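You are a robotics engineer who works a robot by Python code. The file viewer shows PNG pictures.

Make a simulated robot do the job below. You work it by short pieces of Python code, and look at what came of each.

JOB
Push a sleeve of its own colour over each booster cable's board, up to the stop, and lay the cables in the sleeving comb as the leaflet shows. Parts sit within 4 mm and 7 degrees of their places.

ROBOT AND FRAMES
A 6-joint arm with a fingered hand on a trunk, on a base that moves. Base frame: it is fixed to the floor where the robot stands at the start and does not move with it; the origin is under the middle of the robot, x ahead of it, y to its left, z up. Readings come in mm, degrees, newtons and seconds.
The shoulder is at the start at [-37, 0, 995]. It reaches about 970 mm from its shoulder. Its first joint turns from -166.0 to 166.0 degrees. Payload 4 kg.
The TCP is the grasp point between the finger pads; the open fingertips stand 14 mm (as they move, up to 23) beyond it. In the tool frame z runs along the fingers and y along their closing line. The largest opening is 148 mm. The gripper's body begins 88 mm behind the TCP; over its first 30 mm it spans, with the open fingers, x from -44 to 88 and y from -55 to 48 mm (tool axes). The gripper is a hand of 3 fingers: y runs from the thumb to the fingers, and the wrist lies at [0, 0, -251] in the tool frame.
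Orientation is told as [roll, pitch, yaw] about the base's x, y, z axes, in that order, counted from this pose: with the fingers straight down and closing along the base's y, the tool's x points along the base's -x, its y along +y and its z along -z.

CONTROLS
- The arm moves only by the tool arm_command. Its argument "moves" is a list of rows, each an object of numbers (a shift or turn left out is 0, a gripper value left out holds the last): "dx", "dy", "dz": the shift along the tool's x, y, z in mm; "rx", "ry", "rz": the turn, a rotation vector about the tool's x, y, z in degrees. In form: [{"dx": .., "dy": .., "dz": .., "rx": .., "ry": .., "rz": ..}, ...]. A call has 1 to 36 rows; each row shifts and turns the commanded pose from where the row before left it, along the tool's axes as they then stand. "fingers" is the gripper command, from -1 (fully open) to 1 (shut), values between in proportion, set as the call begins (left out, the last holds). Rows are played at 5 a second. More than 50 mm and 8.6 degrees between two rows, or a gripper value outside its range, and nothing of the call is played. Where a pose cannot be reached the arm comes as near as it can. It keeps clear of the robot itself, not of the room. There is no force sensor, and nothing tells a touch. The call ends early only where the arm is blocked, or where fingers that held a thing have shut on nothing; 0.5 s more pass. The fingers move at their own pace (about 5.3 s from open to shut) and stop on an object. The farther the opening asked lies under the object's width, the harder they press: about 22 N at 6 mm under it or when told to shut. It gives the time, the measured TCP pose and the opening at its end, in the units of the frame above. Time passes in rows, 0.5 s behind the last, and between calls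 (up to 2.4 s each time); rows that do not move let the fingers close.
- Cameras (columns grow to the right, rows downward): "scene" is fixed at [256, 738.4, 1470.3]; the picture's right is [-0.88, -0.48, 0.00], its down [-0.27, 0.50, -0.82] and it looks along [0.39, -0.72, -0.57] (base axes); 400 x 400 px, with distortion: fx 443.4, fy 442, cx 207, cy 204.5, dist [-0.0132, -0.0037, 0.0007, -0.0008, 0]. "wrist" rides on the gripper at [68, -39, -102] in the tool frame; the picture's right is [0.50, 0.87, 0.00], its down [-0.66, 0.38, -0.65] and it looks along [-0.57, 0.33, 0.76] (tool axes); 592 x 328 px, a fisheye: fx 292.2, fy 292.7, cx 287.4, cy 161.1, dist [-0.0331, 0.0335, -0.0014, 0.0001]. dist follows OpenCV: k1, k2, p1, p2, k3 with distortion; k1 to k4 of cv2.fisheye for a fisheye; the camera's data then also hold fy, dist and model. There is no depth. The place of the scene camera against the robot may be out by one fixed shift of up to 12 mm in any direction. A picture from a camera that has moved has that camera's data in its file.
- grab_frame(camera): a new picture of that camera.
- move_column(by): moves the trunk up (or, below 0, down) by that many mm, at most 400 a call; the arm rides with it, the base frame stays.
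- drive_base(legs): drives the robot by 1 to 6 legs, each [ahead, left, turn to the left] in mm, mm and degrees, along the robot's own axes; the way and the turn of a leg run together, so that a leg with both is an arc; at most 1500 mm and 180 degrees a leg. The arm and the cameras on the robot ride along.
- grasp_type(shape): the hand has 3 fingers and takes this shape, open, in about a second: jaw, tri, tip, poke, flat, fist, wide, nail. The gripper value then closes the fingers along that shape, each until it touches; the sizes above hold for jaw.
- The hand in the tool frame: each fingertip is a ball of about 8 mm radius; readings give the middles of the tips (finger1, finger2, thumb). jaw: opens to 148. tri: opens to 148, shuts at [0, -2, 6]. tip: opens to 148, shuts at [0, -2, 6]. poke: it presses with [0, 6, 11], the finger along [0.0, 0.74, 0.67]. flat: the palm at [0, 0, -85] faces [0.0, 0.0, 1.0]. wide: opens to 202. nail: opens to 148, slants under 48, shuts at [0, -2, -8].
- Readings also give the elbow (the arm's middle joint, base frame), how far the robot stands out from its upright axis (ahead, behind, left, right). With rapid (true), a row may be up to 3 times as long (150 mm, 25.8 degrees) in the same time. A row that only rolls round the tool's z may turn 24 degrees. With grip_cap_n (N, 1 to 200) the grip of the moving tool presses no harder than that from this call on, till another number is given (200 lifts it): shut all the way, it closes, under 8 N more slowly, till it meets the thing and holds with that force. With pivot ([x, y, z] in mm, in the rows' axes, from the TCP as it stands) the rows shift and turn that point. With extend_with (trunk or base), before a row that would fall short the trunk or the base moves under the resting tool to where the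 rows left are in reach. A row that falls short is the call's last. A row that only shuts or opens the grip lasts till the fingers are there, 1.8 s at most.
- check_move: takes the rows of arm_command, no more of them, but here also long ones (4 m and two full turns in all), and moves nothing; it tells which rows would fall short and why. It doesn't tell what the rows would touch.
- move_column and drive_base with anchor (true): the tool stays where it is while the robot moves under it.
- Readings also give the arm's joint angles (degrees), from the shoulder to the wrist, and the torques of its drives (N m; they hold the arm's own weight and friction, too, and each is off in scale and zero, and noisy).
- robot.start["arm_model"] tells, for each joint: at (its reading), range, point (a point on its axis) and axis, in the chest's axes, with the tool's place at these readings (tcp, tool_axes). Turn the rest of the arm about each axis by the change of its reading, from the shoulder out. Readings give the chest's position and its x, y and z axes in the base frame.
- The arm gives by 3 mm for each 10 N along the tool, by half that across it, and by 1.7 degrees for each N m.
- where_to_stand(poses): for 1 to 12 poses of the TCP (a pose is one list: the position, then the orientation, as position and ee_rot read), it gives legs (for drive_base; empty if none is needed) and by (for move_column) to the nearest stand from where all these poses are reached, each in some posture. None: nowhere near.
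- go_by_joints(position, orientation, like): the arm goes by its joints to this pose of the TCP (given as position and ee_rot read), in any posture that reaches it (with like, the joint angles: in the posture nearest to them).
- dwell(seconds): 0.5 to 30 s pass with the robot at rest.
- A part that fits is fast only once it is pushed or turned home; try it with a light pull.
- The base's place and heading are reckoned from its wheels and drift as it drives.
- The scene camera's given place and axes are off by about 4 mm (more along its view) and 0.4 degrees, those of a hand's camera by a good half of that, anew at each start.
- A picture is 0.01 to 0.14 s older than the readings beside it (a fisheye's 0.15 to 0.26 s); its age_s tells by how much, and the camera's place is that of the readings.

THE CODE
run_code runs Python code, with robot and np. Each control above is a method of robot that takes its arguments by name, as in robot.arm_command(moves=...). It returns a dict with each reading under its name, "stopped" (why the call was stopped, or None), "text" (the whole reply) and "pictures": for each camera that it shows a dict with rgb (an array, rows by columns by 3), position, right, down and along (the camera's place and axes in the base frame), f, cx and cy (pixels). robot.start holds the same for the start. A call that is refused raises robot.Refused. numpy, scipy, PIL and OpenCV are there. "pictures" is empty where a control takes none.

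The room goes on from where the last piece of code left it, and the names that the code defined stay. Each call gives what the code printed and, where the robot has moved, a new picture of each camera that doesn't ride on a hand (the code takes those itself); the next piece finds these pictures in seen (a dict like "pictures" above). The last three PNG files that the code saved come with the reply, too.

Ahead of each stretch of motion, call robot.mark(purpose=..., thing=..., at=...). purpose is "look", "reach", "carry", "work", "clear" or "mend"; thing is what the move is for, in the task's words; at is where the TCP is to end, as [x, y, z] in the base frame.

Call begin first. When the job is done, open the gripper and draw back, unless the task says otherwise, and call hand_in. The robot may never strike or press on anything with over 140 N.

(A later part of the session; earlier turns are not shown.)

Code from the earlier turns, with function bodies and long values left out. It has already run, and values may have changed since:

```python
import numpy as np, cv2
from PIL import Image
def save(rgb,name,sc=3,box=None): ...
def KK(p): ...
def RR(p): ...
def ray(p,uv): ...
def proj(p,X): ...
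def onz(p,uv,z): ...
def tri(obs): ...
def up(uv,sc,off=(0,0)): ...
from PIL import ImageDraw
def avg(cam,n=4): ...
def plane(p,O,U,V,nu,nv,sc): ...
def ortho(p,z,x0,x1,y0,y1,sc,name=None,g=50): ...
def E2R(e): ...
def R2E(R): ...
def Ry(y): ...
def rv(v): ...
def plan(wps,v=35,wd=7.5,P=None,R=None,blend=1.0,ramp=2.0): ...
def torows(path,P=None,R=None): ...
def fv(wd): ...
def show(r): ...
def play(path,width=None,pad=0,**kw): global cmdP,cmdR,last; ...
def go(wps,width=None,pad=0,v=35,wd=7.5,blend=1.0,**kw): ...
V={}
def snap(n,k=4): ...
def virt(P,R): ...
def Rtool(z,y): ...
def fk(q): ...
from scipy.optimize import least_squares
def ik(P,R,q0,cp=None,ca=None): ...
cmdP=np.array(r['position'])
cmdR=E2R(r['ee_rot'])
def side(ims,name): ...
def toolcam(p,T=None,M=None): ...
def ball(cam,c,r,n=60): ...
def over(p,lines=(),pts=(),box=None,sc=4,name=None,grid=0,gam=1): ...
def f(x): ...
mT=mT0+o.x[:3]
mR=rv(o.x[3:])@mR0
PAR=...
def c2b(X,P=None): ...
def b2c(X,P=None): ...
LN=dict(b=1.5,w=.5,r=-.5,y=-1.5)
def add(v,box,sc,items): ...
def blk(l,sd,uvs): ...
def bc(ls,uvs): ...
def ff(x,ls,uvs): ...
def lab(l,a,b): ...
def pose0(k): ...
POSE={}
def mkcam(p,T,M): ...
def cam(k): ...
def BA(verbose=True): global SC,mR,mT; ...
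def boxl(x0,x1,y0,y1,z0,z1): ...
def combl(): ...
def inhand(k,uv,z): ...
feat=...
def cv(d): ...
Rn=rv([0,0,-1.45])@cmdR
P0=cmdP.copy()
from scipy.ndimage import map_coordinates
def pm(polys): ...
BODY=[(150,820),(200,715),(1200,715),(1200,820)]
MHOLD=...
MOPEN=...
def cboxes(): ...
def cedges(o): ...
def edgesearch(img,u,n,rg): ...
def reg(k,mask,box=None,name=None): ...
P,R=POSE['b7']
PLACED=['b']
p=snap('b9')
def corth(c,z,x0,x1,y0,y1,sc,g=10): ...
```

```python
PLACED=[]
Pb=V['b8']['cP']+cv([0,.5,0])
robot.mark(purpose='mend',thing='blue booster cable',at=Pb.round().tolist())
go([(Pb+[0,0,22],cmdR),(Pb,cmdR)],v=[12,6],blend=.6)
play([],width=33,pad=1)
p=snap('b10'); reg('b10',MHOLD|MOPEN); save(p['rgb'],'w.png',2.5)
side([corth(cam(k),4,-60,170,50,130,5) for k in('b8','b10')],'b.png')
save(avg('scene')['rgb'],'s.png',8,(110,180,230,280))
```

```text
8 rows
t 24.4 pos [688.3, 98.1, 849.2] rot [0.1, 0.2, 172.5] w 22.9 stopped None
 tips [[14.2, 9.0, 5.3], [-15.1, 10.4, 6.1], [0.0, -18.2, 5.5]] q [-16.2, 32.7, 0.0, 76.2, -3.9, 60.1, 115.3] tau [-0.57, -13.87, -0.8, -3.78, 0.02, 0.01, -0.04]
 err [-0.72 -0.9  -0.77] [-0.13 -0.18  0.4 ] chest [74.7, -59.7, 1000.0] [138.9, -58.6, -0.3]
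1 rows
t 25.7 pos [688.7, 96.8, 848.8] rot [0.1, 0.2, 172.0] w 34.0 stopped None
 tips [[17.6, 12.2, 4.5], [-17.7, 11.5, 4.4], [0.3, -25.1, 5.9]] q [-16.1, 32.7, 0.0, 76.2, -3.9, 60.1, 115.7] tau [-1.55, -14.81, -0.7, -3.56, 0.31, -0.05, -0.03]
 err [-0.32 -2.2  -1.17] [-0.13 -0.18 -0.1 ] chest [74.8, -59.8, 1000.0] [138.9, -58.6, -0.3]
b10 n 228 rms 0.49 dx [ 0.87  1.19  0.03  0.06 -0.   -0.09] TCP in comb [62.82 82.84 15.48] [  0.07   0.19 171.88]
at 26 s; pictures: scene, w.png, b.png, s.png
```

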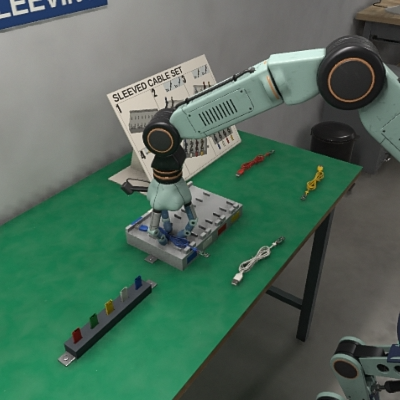

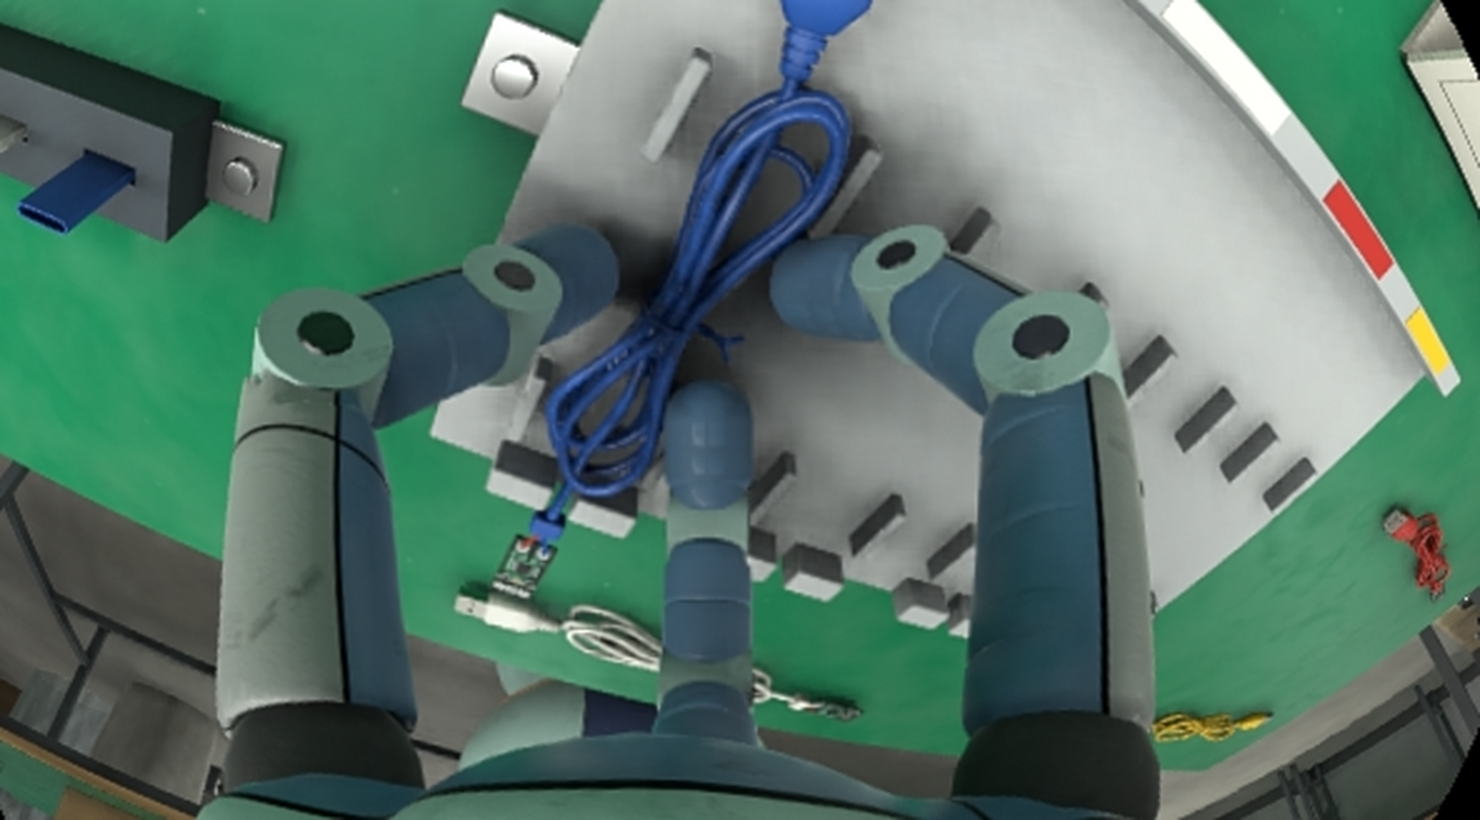

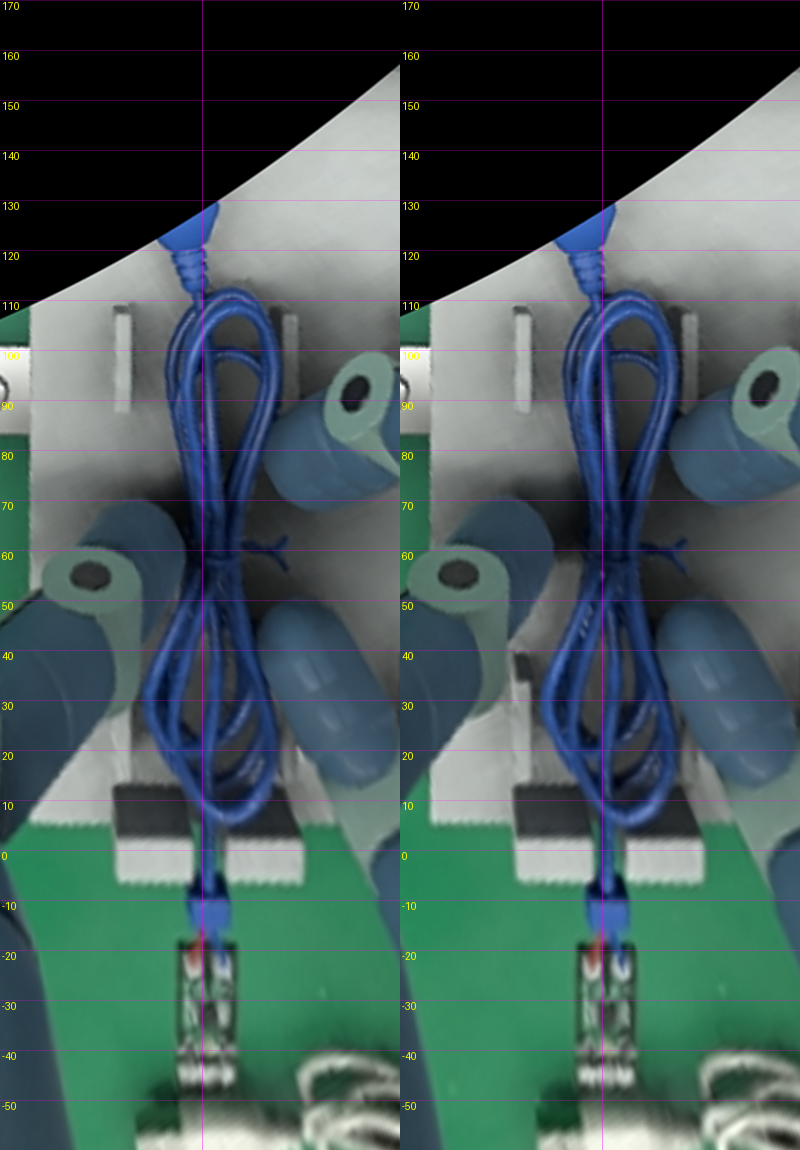

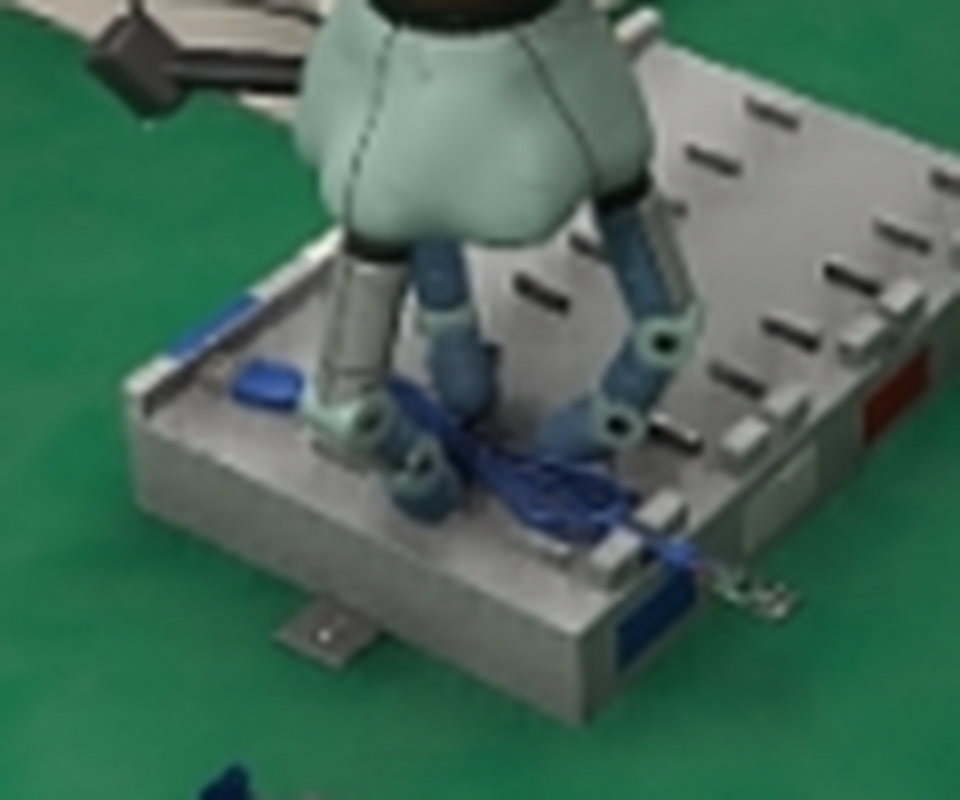

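```python
robot.mark(purpose='clear',thing='blue booster cable',at=(cmdP+[0,0,40]).round().tolist())
go([(cmdP+cv([.5,-1.5,10]),cmdR),(cmdP+cv([0,-3,40]),cmdR)],v=[8,15],blend=.6,width=40)
PLACED=['b']
p=snap('b11'); reg('b11',MHOLD|MOPEN); save(p['rgb'],'w.png',2.5)
side([corth(cam(k),4,-60,170,50,130,5) for k in('b10','b11')],'b.png')
```

```text
5 rows
t 27.3 pos [688.4, 96.1, 889.5] rot [0.1, 0.2, 172.0] w 39.3 stopped None
 tips [[24.1, 14.1, 5.8], [-24.3, 13.7, 6.7], [-0.6, -27.7, 5.1]] q [-16.1, 29.9, 0.0, 74.4, -3.7, 64.6, 115.3] tau [-1.17, -16.1, -0.63, -4.79, 0.06, 0.0, -0.03]
 err [-0.29  0.08 -0.47] [-0.13 -0.18 -0.1 ] chest [75.0, -59.6, 1000.0] [138.9, -58.6, -0.3]
b11 n 173 rms 0.5 dx [ 0.55 -0.02 -1.74  0.07 -0.02 -0.11] TCP in comb [61.96 80.22 53.95] [  0.07   0.16 171.85]
at 27 s; pictures: scene, w.png, b.png
```

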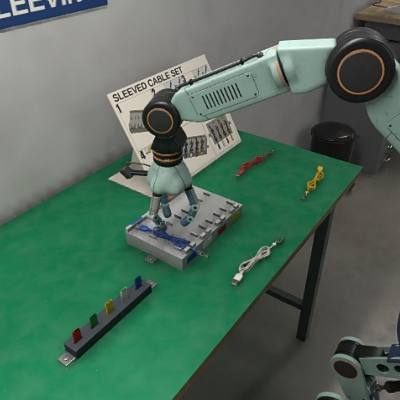

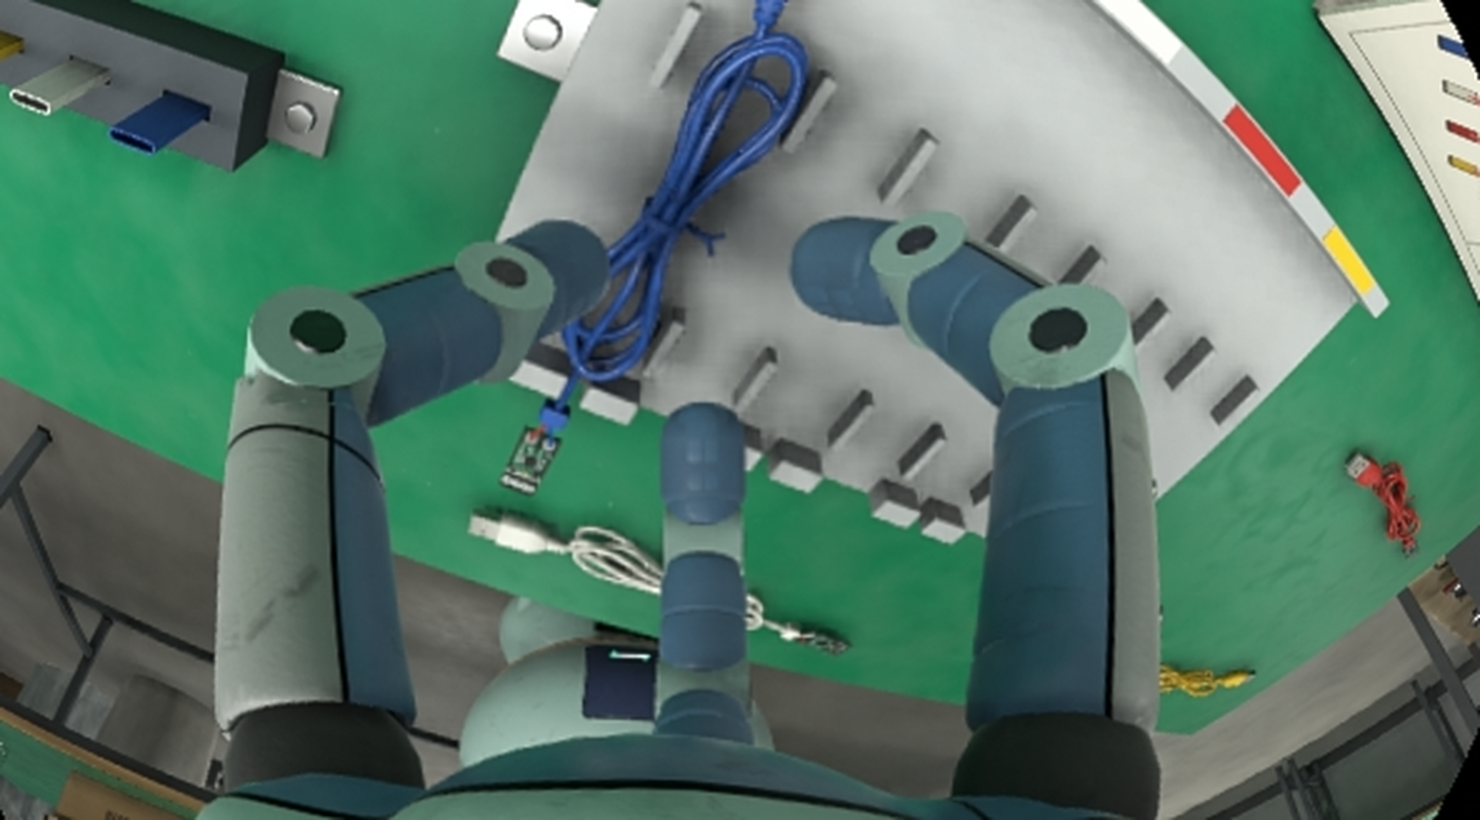

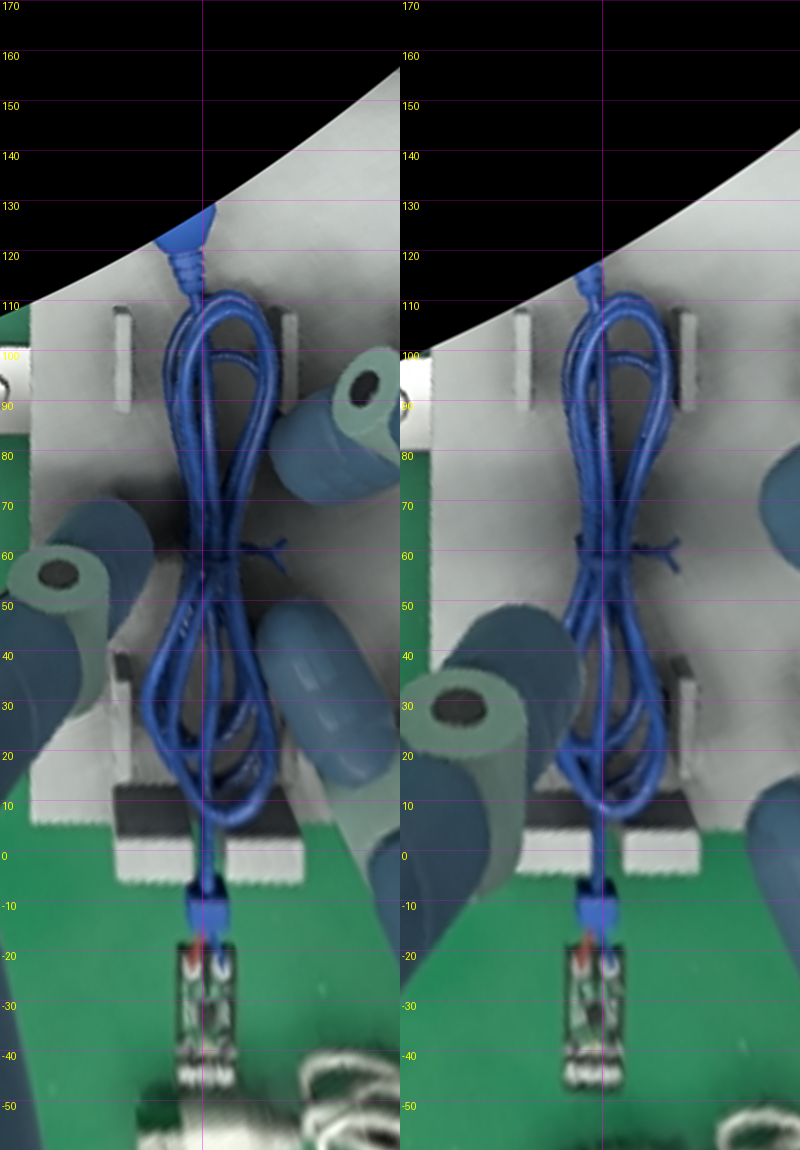

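```python
robot.mark(purpose='reach',thing='white booster cable',at=[511,39,815])
go([([560,55,890],Ry(-125)),([511.3,39.4,845],Ry(-104.2))],v=[28,20],wd=8,blend=1.5)
p=snap('w1'); save(p['rgb'],'w.png',2.5)
def torth(k,zt,sc=6,x0=-115,x1=70,y0=-35,y1=25,g=10):
    # view in the tool frame, on the plane tool z = zt; board end is up
    c=toolcam(V[k]); im=Image.fromarray(plane(c,[x0,y1,zt],[0,-1,0],[1,0,0],y1-y0,x1-x0,sc)); d=ImageDraw.Draw(im,'RGBA')
    for x in range(int(np.ceil(x0/g)*g),x1+1,g): d.line([(0,(x-x0)*sc),(im.width,(x-x0)*sc)],fill=(255,0,255,60)); d.text((2,(x-x0)*sc),str(x),fill=(255,255,0,255))
    for y in range(int(np.ceil(y0/g)*g),y1+1,g): d.line([((y1-y)*sc,0),((y1-y)*sc,im.height)],fill=(255,0,255,60)); d.text(((y1-y)*sc+2,2),str(y),fill=(255,255,0,255))
    return im
h=pose0('w1')[0][2]; print(pose0('w1')[0])
side([torth('w1',h-806.3),torth('w1',h-811),torth('b4',8.7)],'b.png')
```

```text
13 rows
t 30.3 pos [510.5, 38.0, 842.0] rot [0.1, -0.1, -104.1] w 39.6 stopped None
 tips [[24.1, 14.1, 5.8], [-24.3, 13.7, 6.7], [-0.6, -27.7, 5.1]] q [-14.8, 9.2, 0.0, 119.7, -4.6, 40.1, 32.0] tau [-0.92, -10.42, -0.69, -3.52, -0.01, -0.04, -0.04]
 err [-0.8 -1.4 -3. ] [-0.12 -0.07  0.1 ] chest [74.9, -59.7, 1000.0] [138.9, -58.6, -0.3]
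[510.77  38.24 842.26]
at 30 s; pictures: scene, w.png, b.png
```

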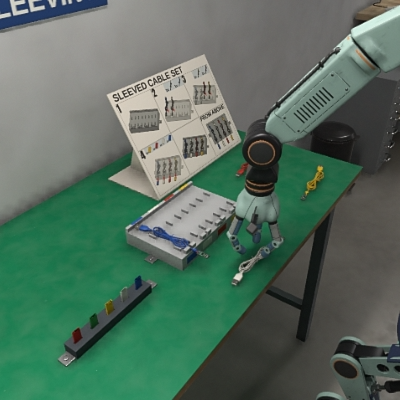

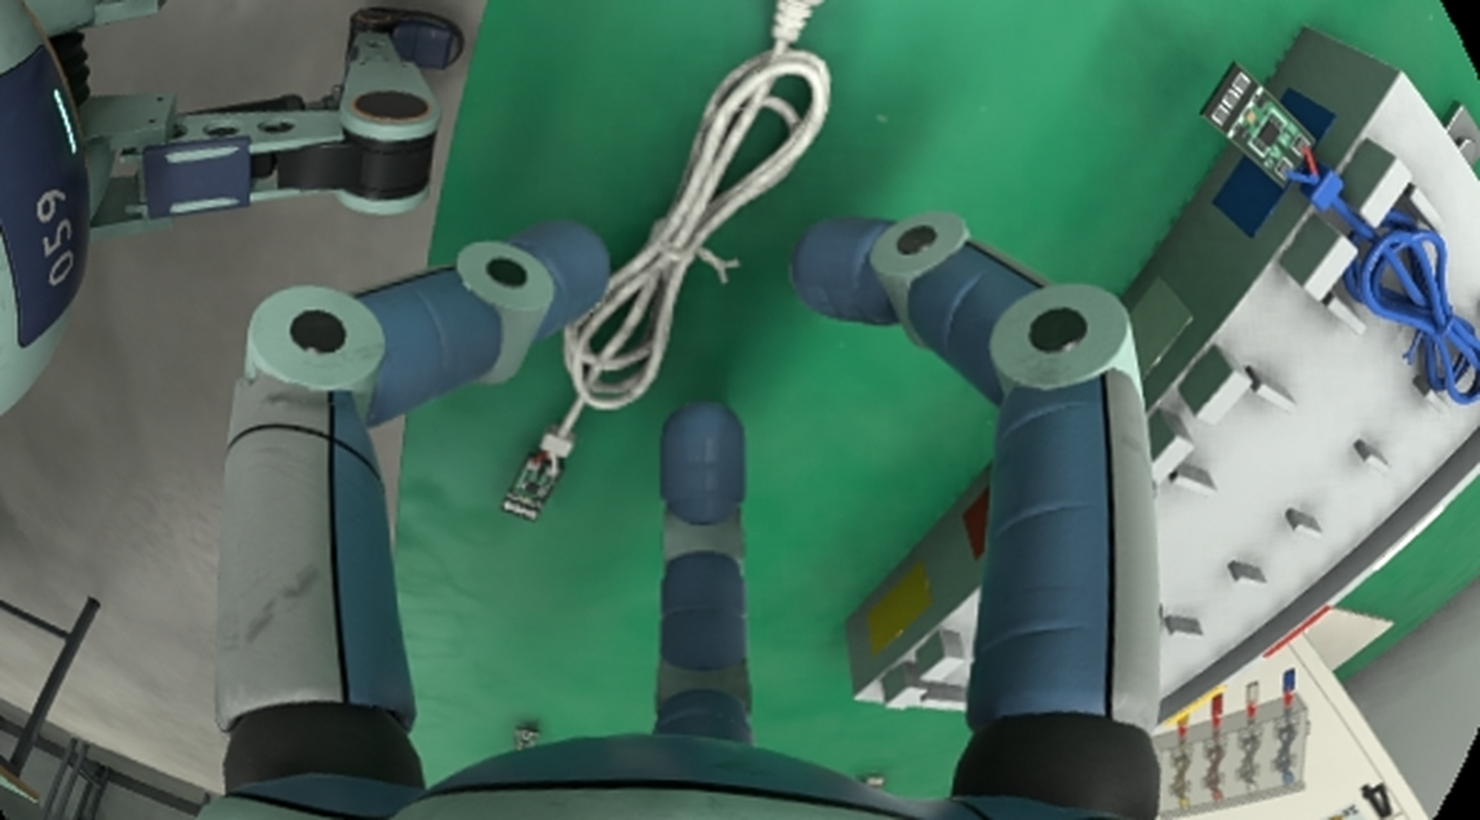

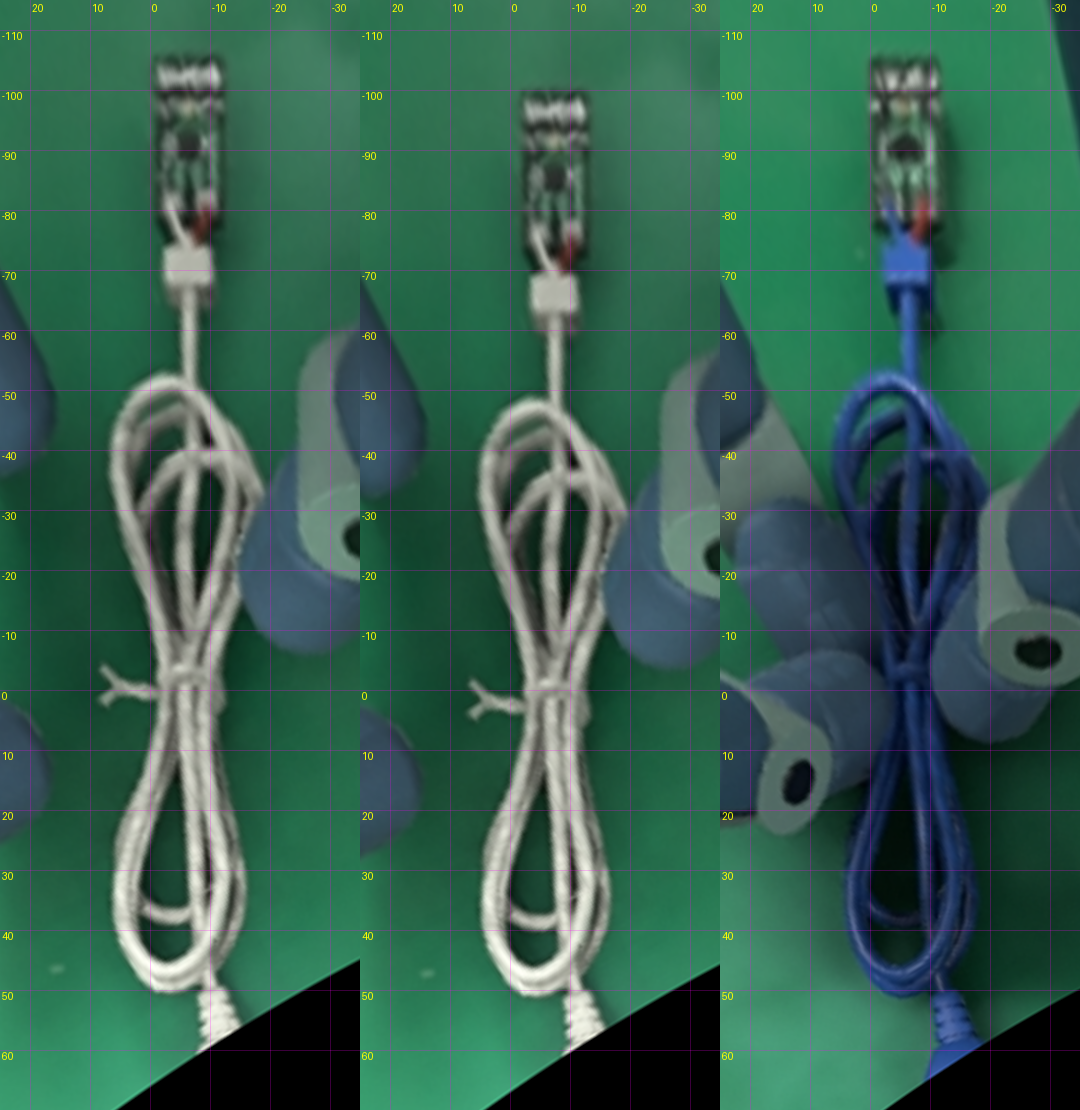

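```python
reg('w1',MHOLD|MOPEN)
go([([cmdP[0],cmdP[1],816.8],cmdR)],v=10)
play([],width=0,pad=1,grip_cap_n=10)
p=snap('w2'); reg('w2',MHOLD)
tgt=c2b([62,.5*PAR['pit']-7,15]); robot.mark(purpose='carry',thing='white booster cable',at=tgt.round().tolist())
go([(cmdP+[0,0,30],cmdR)],v=10)
p=snap('w3'); save(p['rgb'],'w.png',2.5)
side([torth('w2',8.7),torth('w3',8.7),torth('b4',8.7)],'b.png')
side([over(cam(k),box=(470,10,570,150),sc=7,grid=10) for k in('w1','w2')],'c.png')
```

```text
w1 n 253 rms 0.49 dx [ 0.43  1.73  0.15 -0.01  0.11 -0.3 ] TCP in comb [-107.83    5.43    8.99] [  -0.01   -0.09 -104.34]
5 rows
t 31.5 pos [511.6, 37.7, 814.5] rot [0.1, -0.2, -104.2] w 39.6 stopped None
 tips [[24.1, 14.1, 5.8], [-24.3, 13.7, 6.7], [-0.6, -27.7, 5.1]] q [-14.5, 12.5, 0.0, 120.4, -5.0, 36.1, 32.3] tau [-0.98, -10.4, -0.65, -3.26, 0.01, -0.09, 0.02]
 err [ 0.3 -1.7 -2.3] [-0.22 -0.05  0.  ] chest [74.9, -59.7, 1000.0] [138.9, -58.6, -0.3]
1 rows
t 33.8 pos [511.3, 37.1, 813.7] rot [0.1, -0.1, -104.2] w 12.6 stopped None
 tips [[6.4, 2.9, 5.3], [-6.1, 3.3, 3.9], [-0.5, -18.2, 4.8]] q [-14.5, 12.6, 0.0, 120.4, -5.0, 36.0, 32.2] tau [-0.31, -10.87, -0.79, -3.4, 0.12, 0.04, -0.06]
 err [ 0.  -2.3 -3.1] [-0.12 -0.07  0.  ] chest [74.9, -59.6, 1000.0] [138.9, -58.6, -0.3]
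w2 n 227 rms 0.51 dx [-0.13  2.11 -0.14 -0.03  0.11 -0.07] TCP in comb [-107.32    5.02  -19.53] [   0.03   -0.12 -104.2 ]
5 rows
t 35.1 pos [511.8, 38.0, 845.4] rot [0.1, -0.1, -104.2] w 12.5 stopped None
 tips [[6.4, 2.9, 5.3], [-6.3, 3.3, 6.0], [0.0, -18.9, 5.5]] q [-14.7, 9.1, 0.0, 119.2, -4.6, 40.6, 31.9] tau [-0.6, -10.13, -0.91, -3.74, 0.08, 0.02, 0.0]
 err [ 0.5 -1.4 -1.4] [-0.12 -0.07  0.  ] chest [75.0, -59.6, 1000.0] [138.9, -58.6, -0.3]
at 35 s; pictures: scene, w.png, b.png, c.png
```

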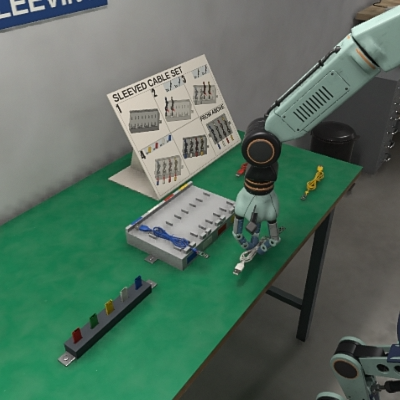

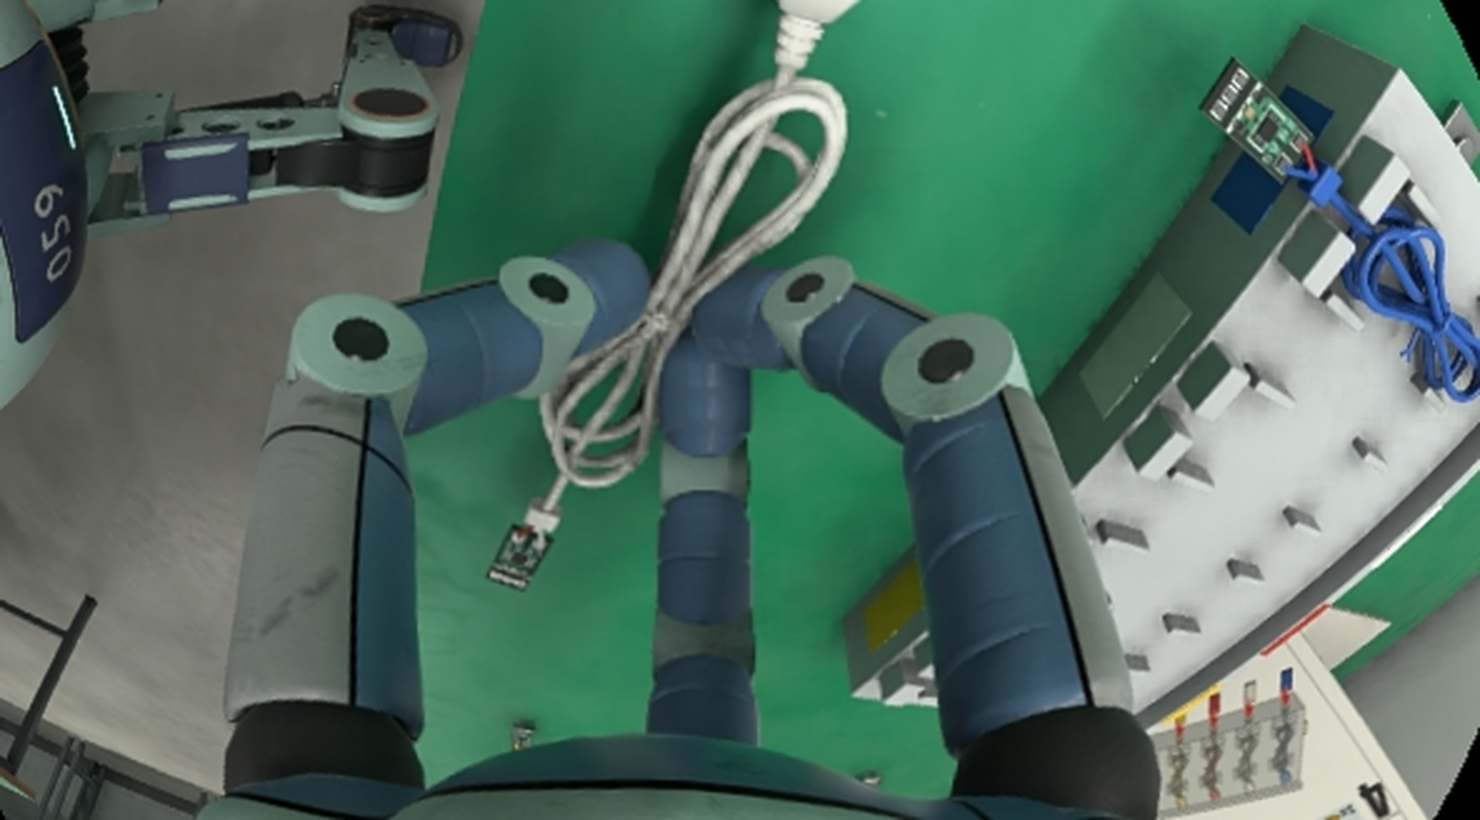

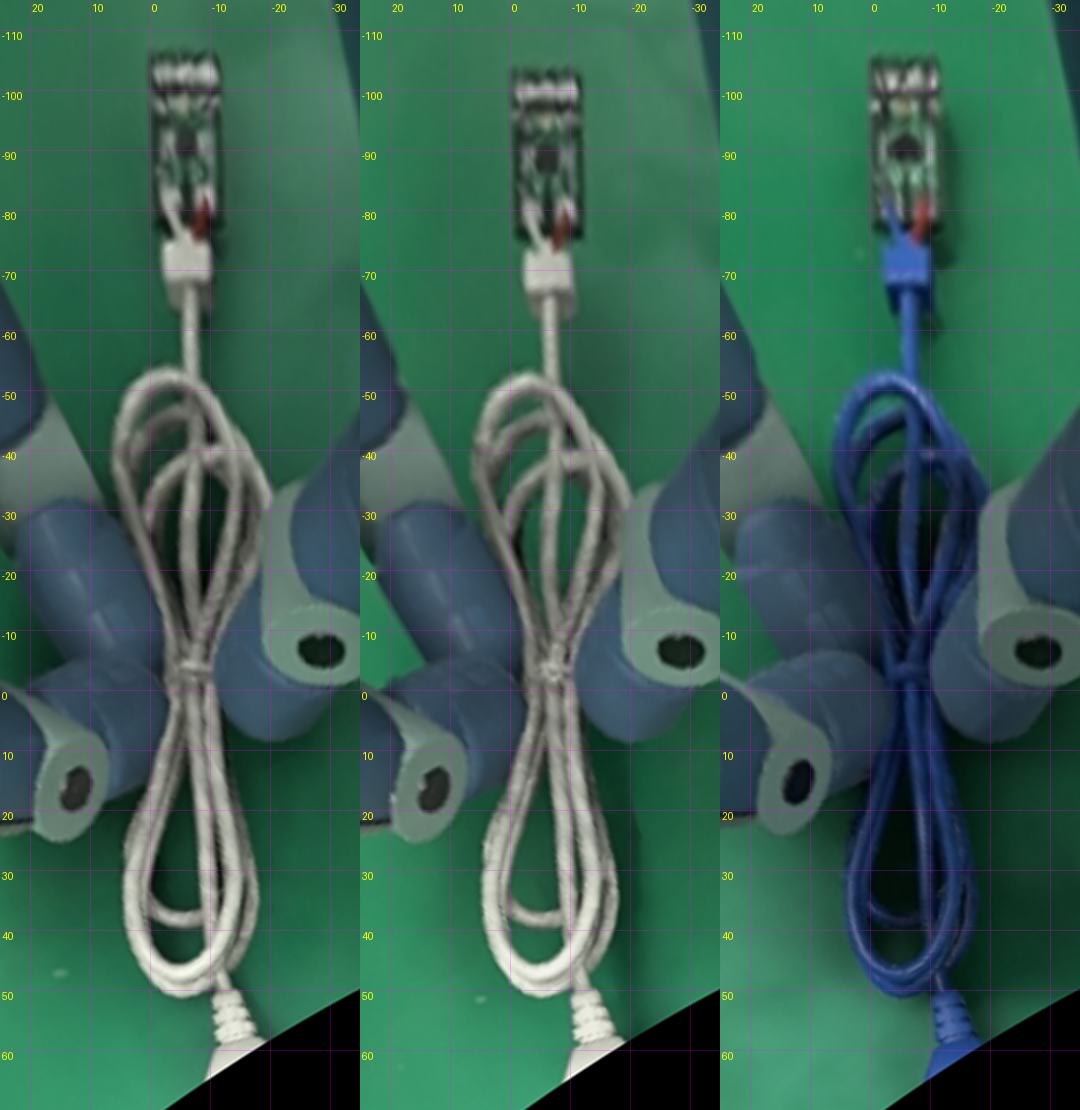

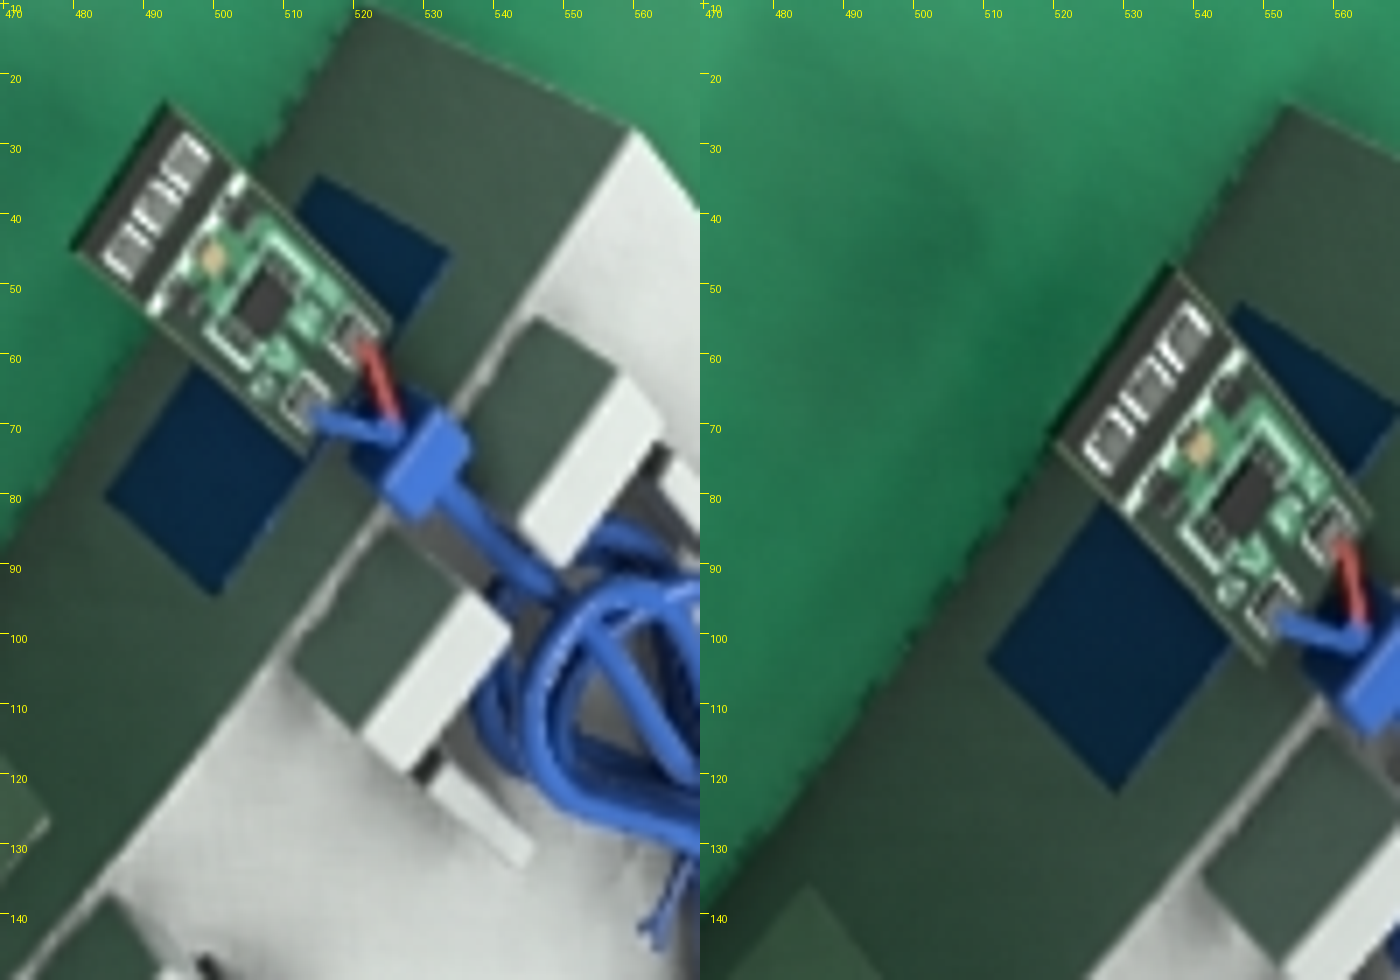

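```python
def hover(l,off=-7.6,X=62.5): return c2b([X,LN[l]*PAR['pit']+off,35])+[.3,.5,0]
go([([530,38,880],Ry(-118)),([640,38,884],Ry(-170)),(hover('w'),Ry(PAR['yaw']-181.5))],v=[22,26,16],wd=8,blend=1.5)
p=snap('w4'); reg('w4',MHOLD,name='a.png')
def rep(k,l,f):
    P,R=POSE[k]
    o={n:b2c(P+R@np.array(x))-[0,LN[l]*PAR['pit'],0] for n,x in f.items()}; print(o); return o
fw={'tip':[-107.5,-5.1,11.8],'collar':[-70.8,-6,9.3],'tie':[0,-7.8,3.9]}
rep('w4','w',fw)
side([torth('w3',8.7),torth('w4',8.7),torth('b7',8.7)],'b.png')
```

```text
13 rows
t 38.1 pos [682.8, 37.7, 866.5] rot [0.0, 0.1, 172.3] w 12.4 stopped None
 tips [[6.4, 2.9, 5.3], [-6.3, 3.3, 6.0], [-0.1, -19.6, 6.6]] q [-10.2, 28.4, 0.0, 80.6, -2.3, 59.7, 108.9] tau [-0.96, -15.58, -0.82, -4.58, 0.12, -0.06, -0.1]
 err [ 0.17 -0.46 -1.92] [-0.01 -0.1   0.22] chest [75.0, -59.7, 1000.0] [138.9, -58.6, -0.3]
w4 n 197 rms 0.47 dx [-0.46  0.78  0.66  0.09 -0.01  0.09] TCP in comb [61.85 22.45 33.93] [ -0.06   0.03 172.38]
{'tip': array([-45.52,  -0.04,  22.07]), 'collar': array([-8.81,  0.09, 24.59]), 'tie': array([62.01,  0.39, 30.03])}
at 38 s; pictures: scene, a.png, b.png
```

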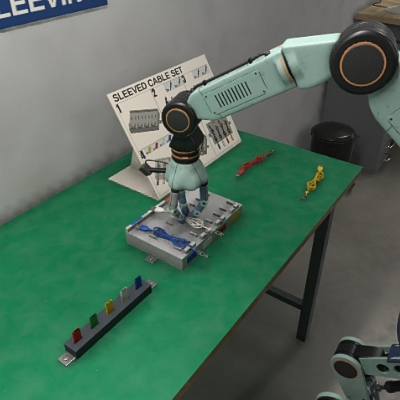

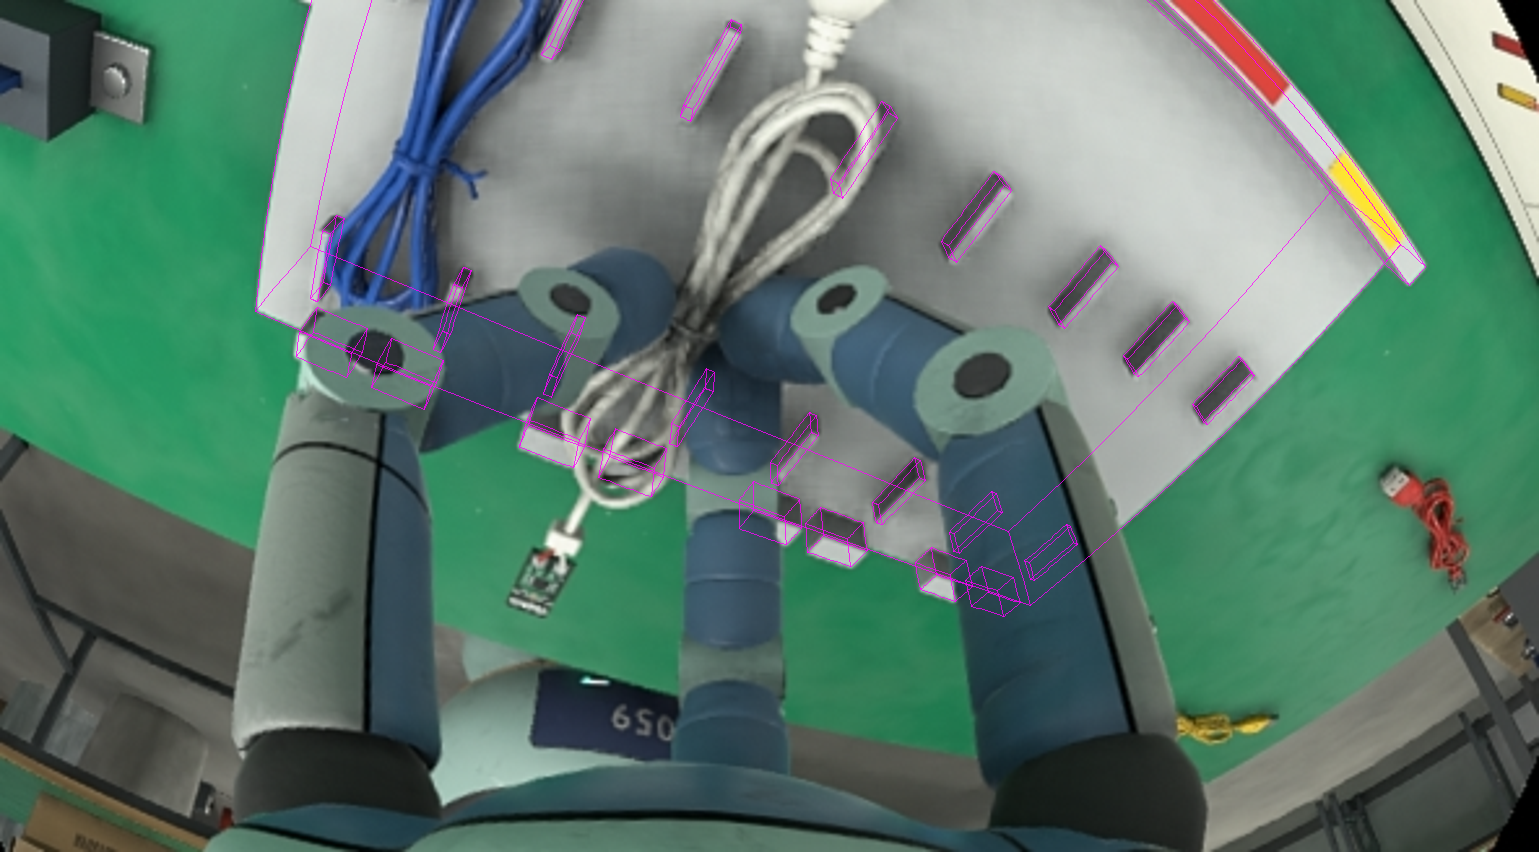

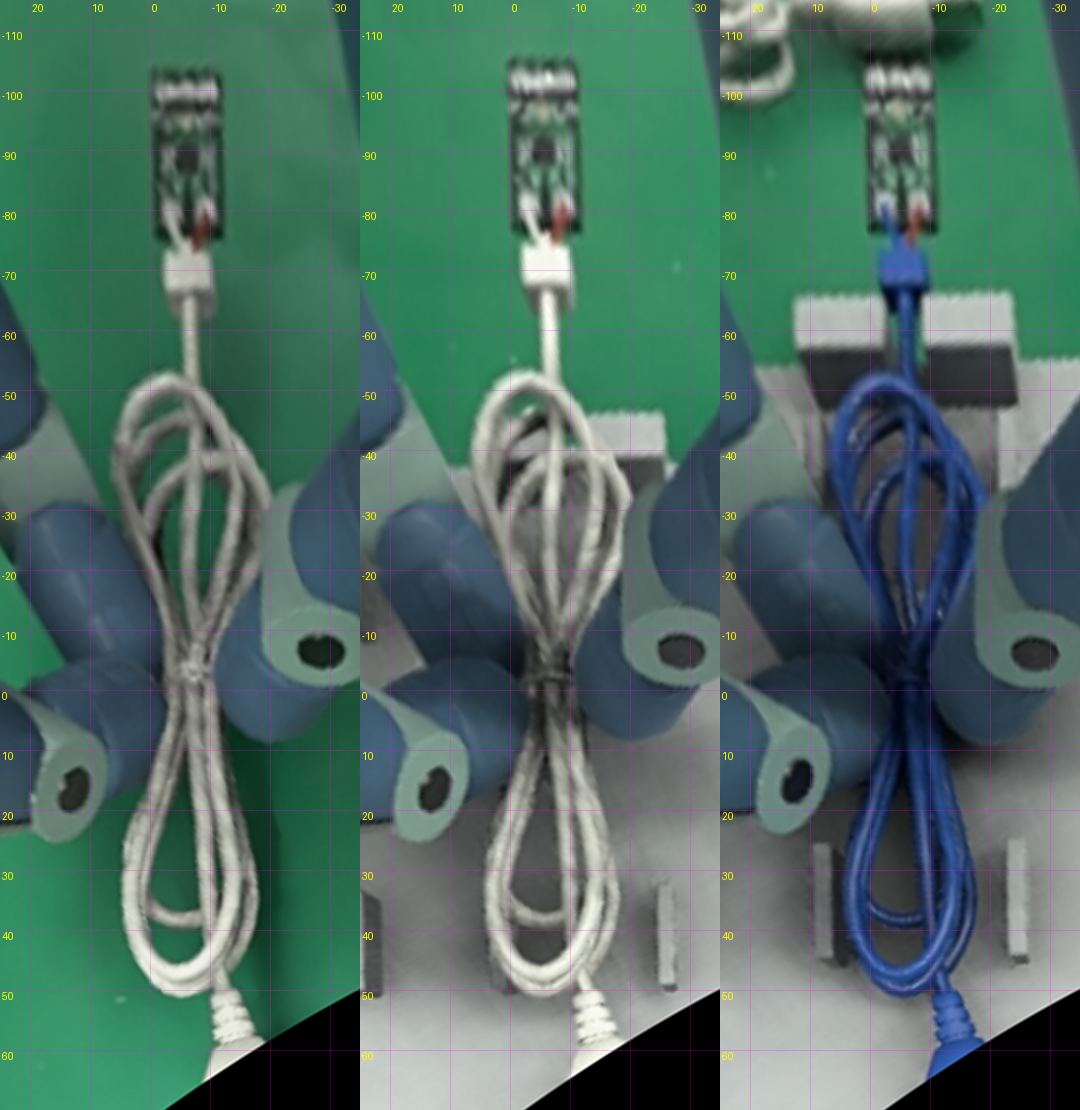

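```python
go([(cmdP+cv([.3,.4,-19.3]),cmdR)],v=6)
p=snap('w5'); reg('w5',MHOLD); rep('w5','w',fw)
def release(thing):
    P=cmdP.copy(); robot.mark(purpose='clear',thing=thing,at=(P+[0,-4,38]).round().tolist())
    path=[(P,cmdR)]*4+[(P+cv(d),cmdR) for d in([0,-.7,.3],[0,-2.2,1.5],[0,-3.5,4],[0,-4,9],[0,-4,18],[0,-4,30],[0,-4,38])]
    path=[(P+cv([0,-.02*(i+1),.02*(i+1)]),cmdR) for i in range(4)]+path[4:]
    play(path,width=40)
if b2c(POSE['w5'][0])[2]<16.8:
    release('white booster cable'); PLACED=['b','w']
    p=snap('w6'); reg('w6',MHOLD|MOPEN); save(p['rgb'],'w.png',2.5)
    side([corth(cam(k),4,-60,170,-10,130,5) for k in('w5','w6')],'b.png')
side([ortho(cam(k),806,650,730,-480,-250,4,g=10).rotate(90,expand=True) for k in('start','d1','b1')]+[ortho(SC,806,650,730,-480,-250,4,g=10).rotate(90,expand=True)],'c.png')
```

```text
5 rows
t 39.6 pos [681.5, 37.5, 850.6] rot [-0.1, 0.3, 172.3] w 12.6 stopped None
 tips [[6.4, 2.9, 5.3], [-5.2, 3.8, 5.4], [0.5, -19.7, 4.8]] q [-10.2, 29.6, 0.0, 81.6, -2.3, 57.4, 108.9] tau [-0.46, -14.02, -0.59, -3.72, 0.05, -0.24, -0.07]
 err [-1.48 -1.02  1.48] [ 0.06 -0.31  0.22] chest [74.7, -59.7, 1000.0] [138.9, -58.6, -0.3]
w5 n 227 rms 0.49 dx [ 1.36  1.01 -0.87  0.21 -0.09 -0.07] TCP in comb [63.08 22.86 15.9 ] [ -0.31   0.28 172.27]
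{'tip': array([-44.22,   0.63,   3.6 ]), 'collar': array([-7.52,  0.68,  6.29]), 'tie': array([63.27,  0.83, 12.04])}
11 rows
t 42.8 pos [680.0, 34.0, 883.4] rot [0.0, 0.2, 172.3] w 38.9 stopped None
 tips [[24.0, 14.3, 6.4], [-24.9, 13.2, 5.7], [0.2, -28.6, 5.6]] q [-10.0, 27.0, 0.0, 80.2, -2.2, 61.5, 108.5] tau [-0.57, -15.48, -0.87, -4.88, 0.03, 0.01, -0.02]
 err [-2.53 -0.55 -3.72] [-0.03 -0.2   0.22] chest [74.9, -59.7, 1000.0] [138.9, -58.6, -0.3]
w6 n 123 rms 0.45 dx [ 1.43  0.78 -2.81  0.41 -0.14 -0.02] TCP in comb [61.89 18.85 46.94] [ -0.37   0.25 172.25]
at 43 s; pictures: scene, w.png, b.png, c.png
```

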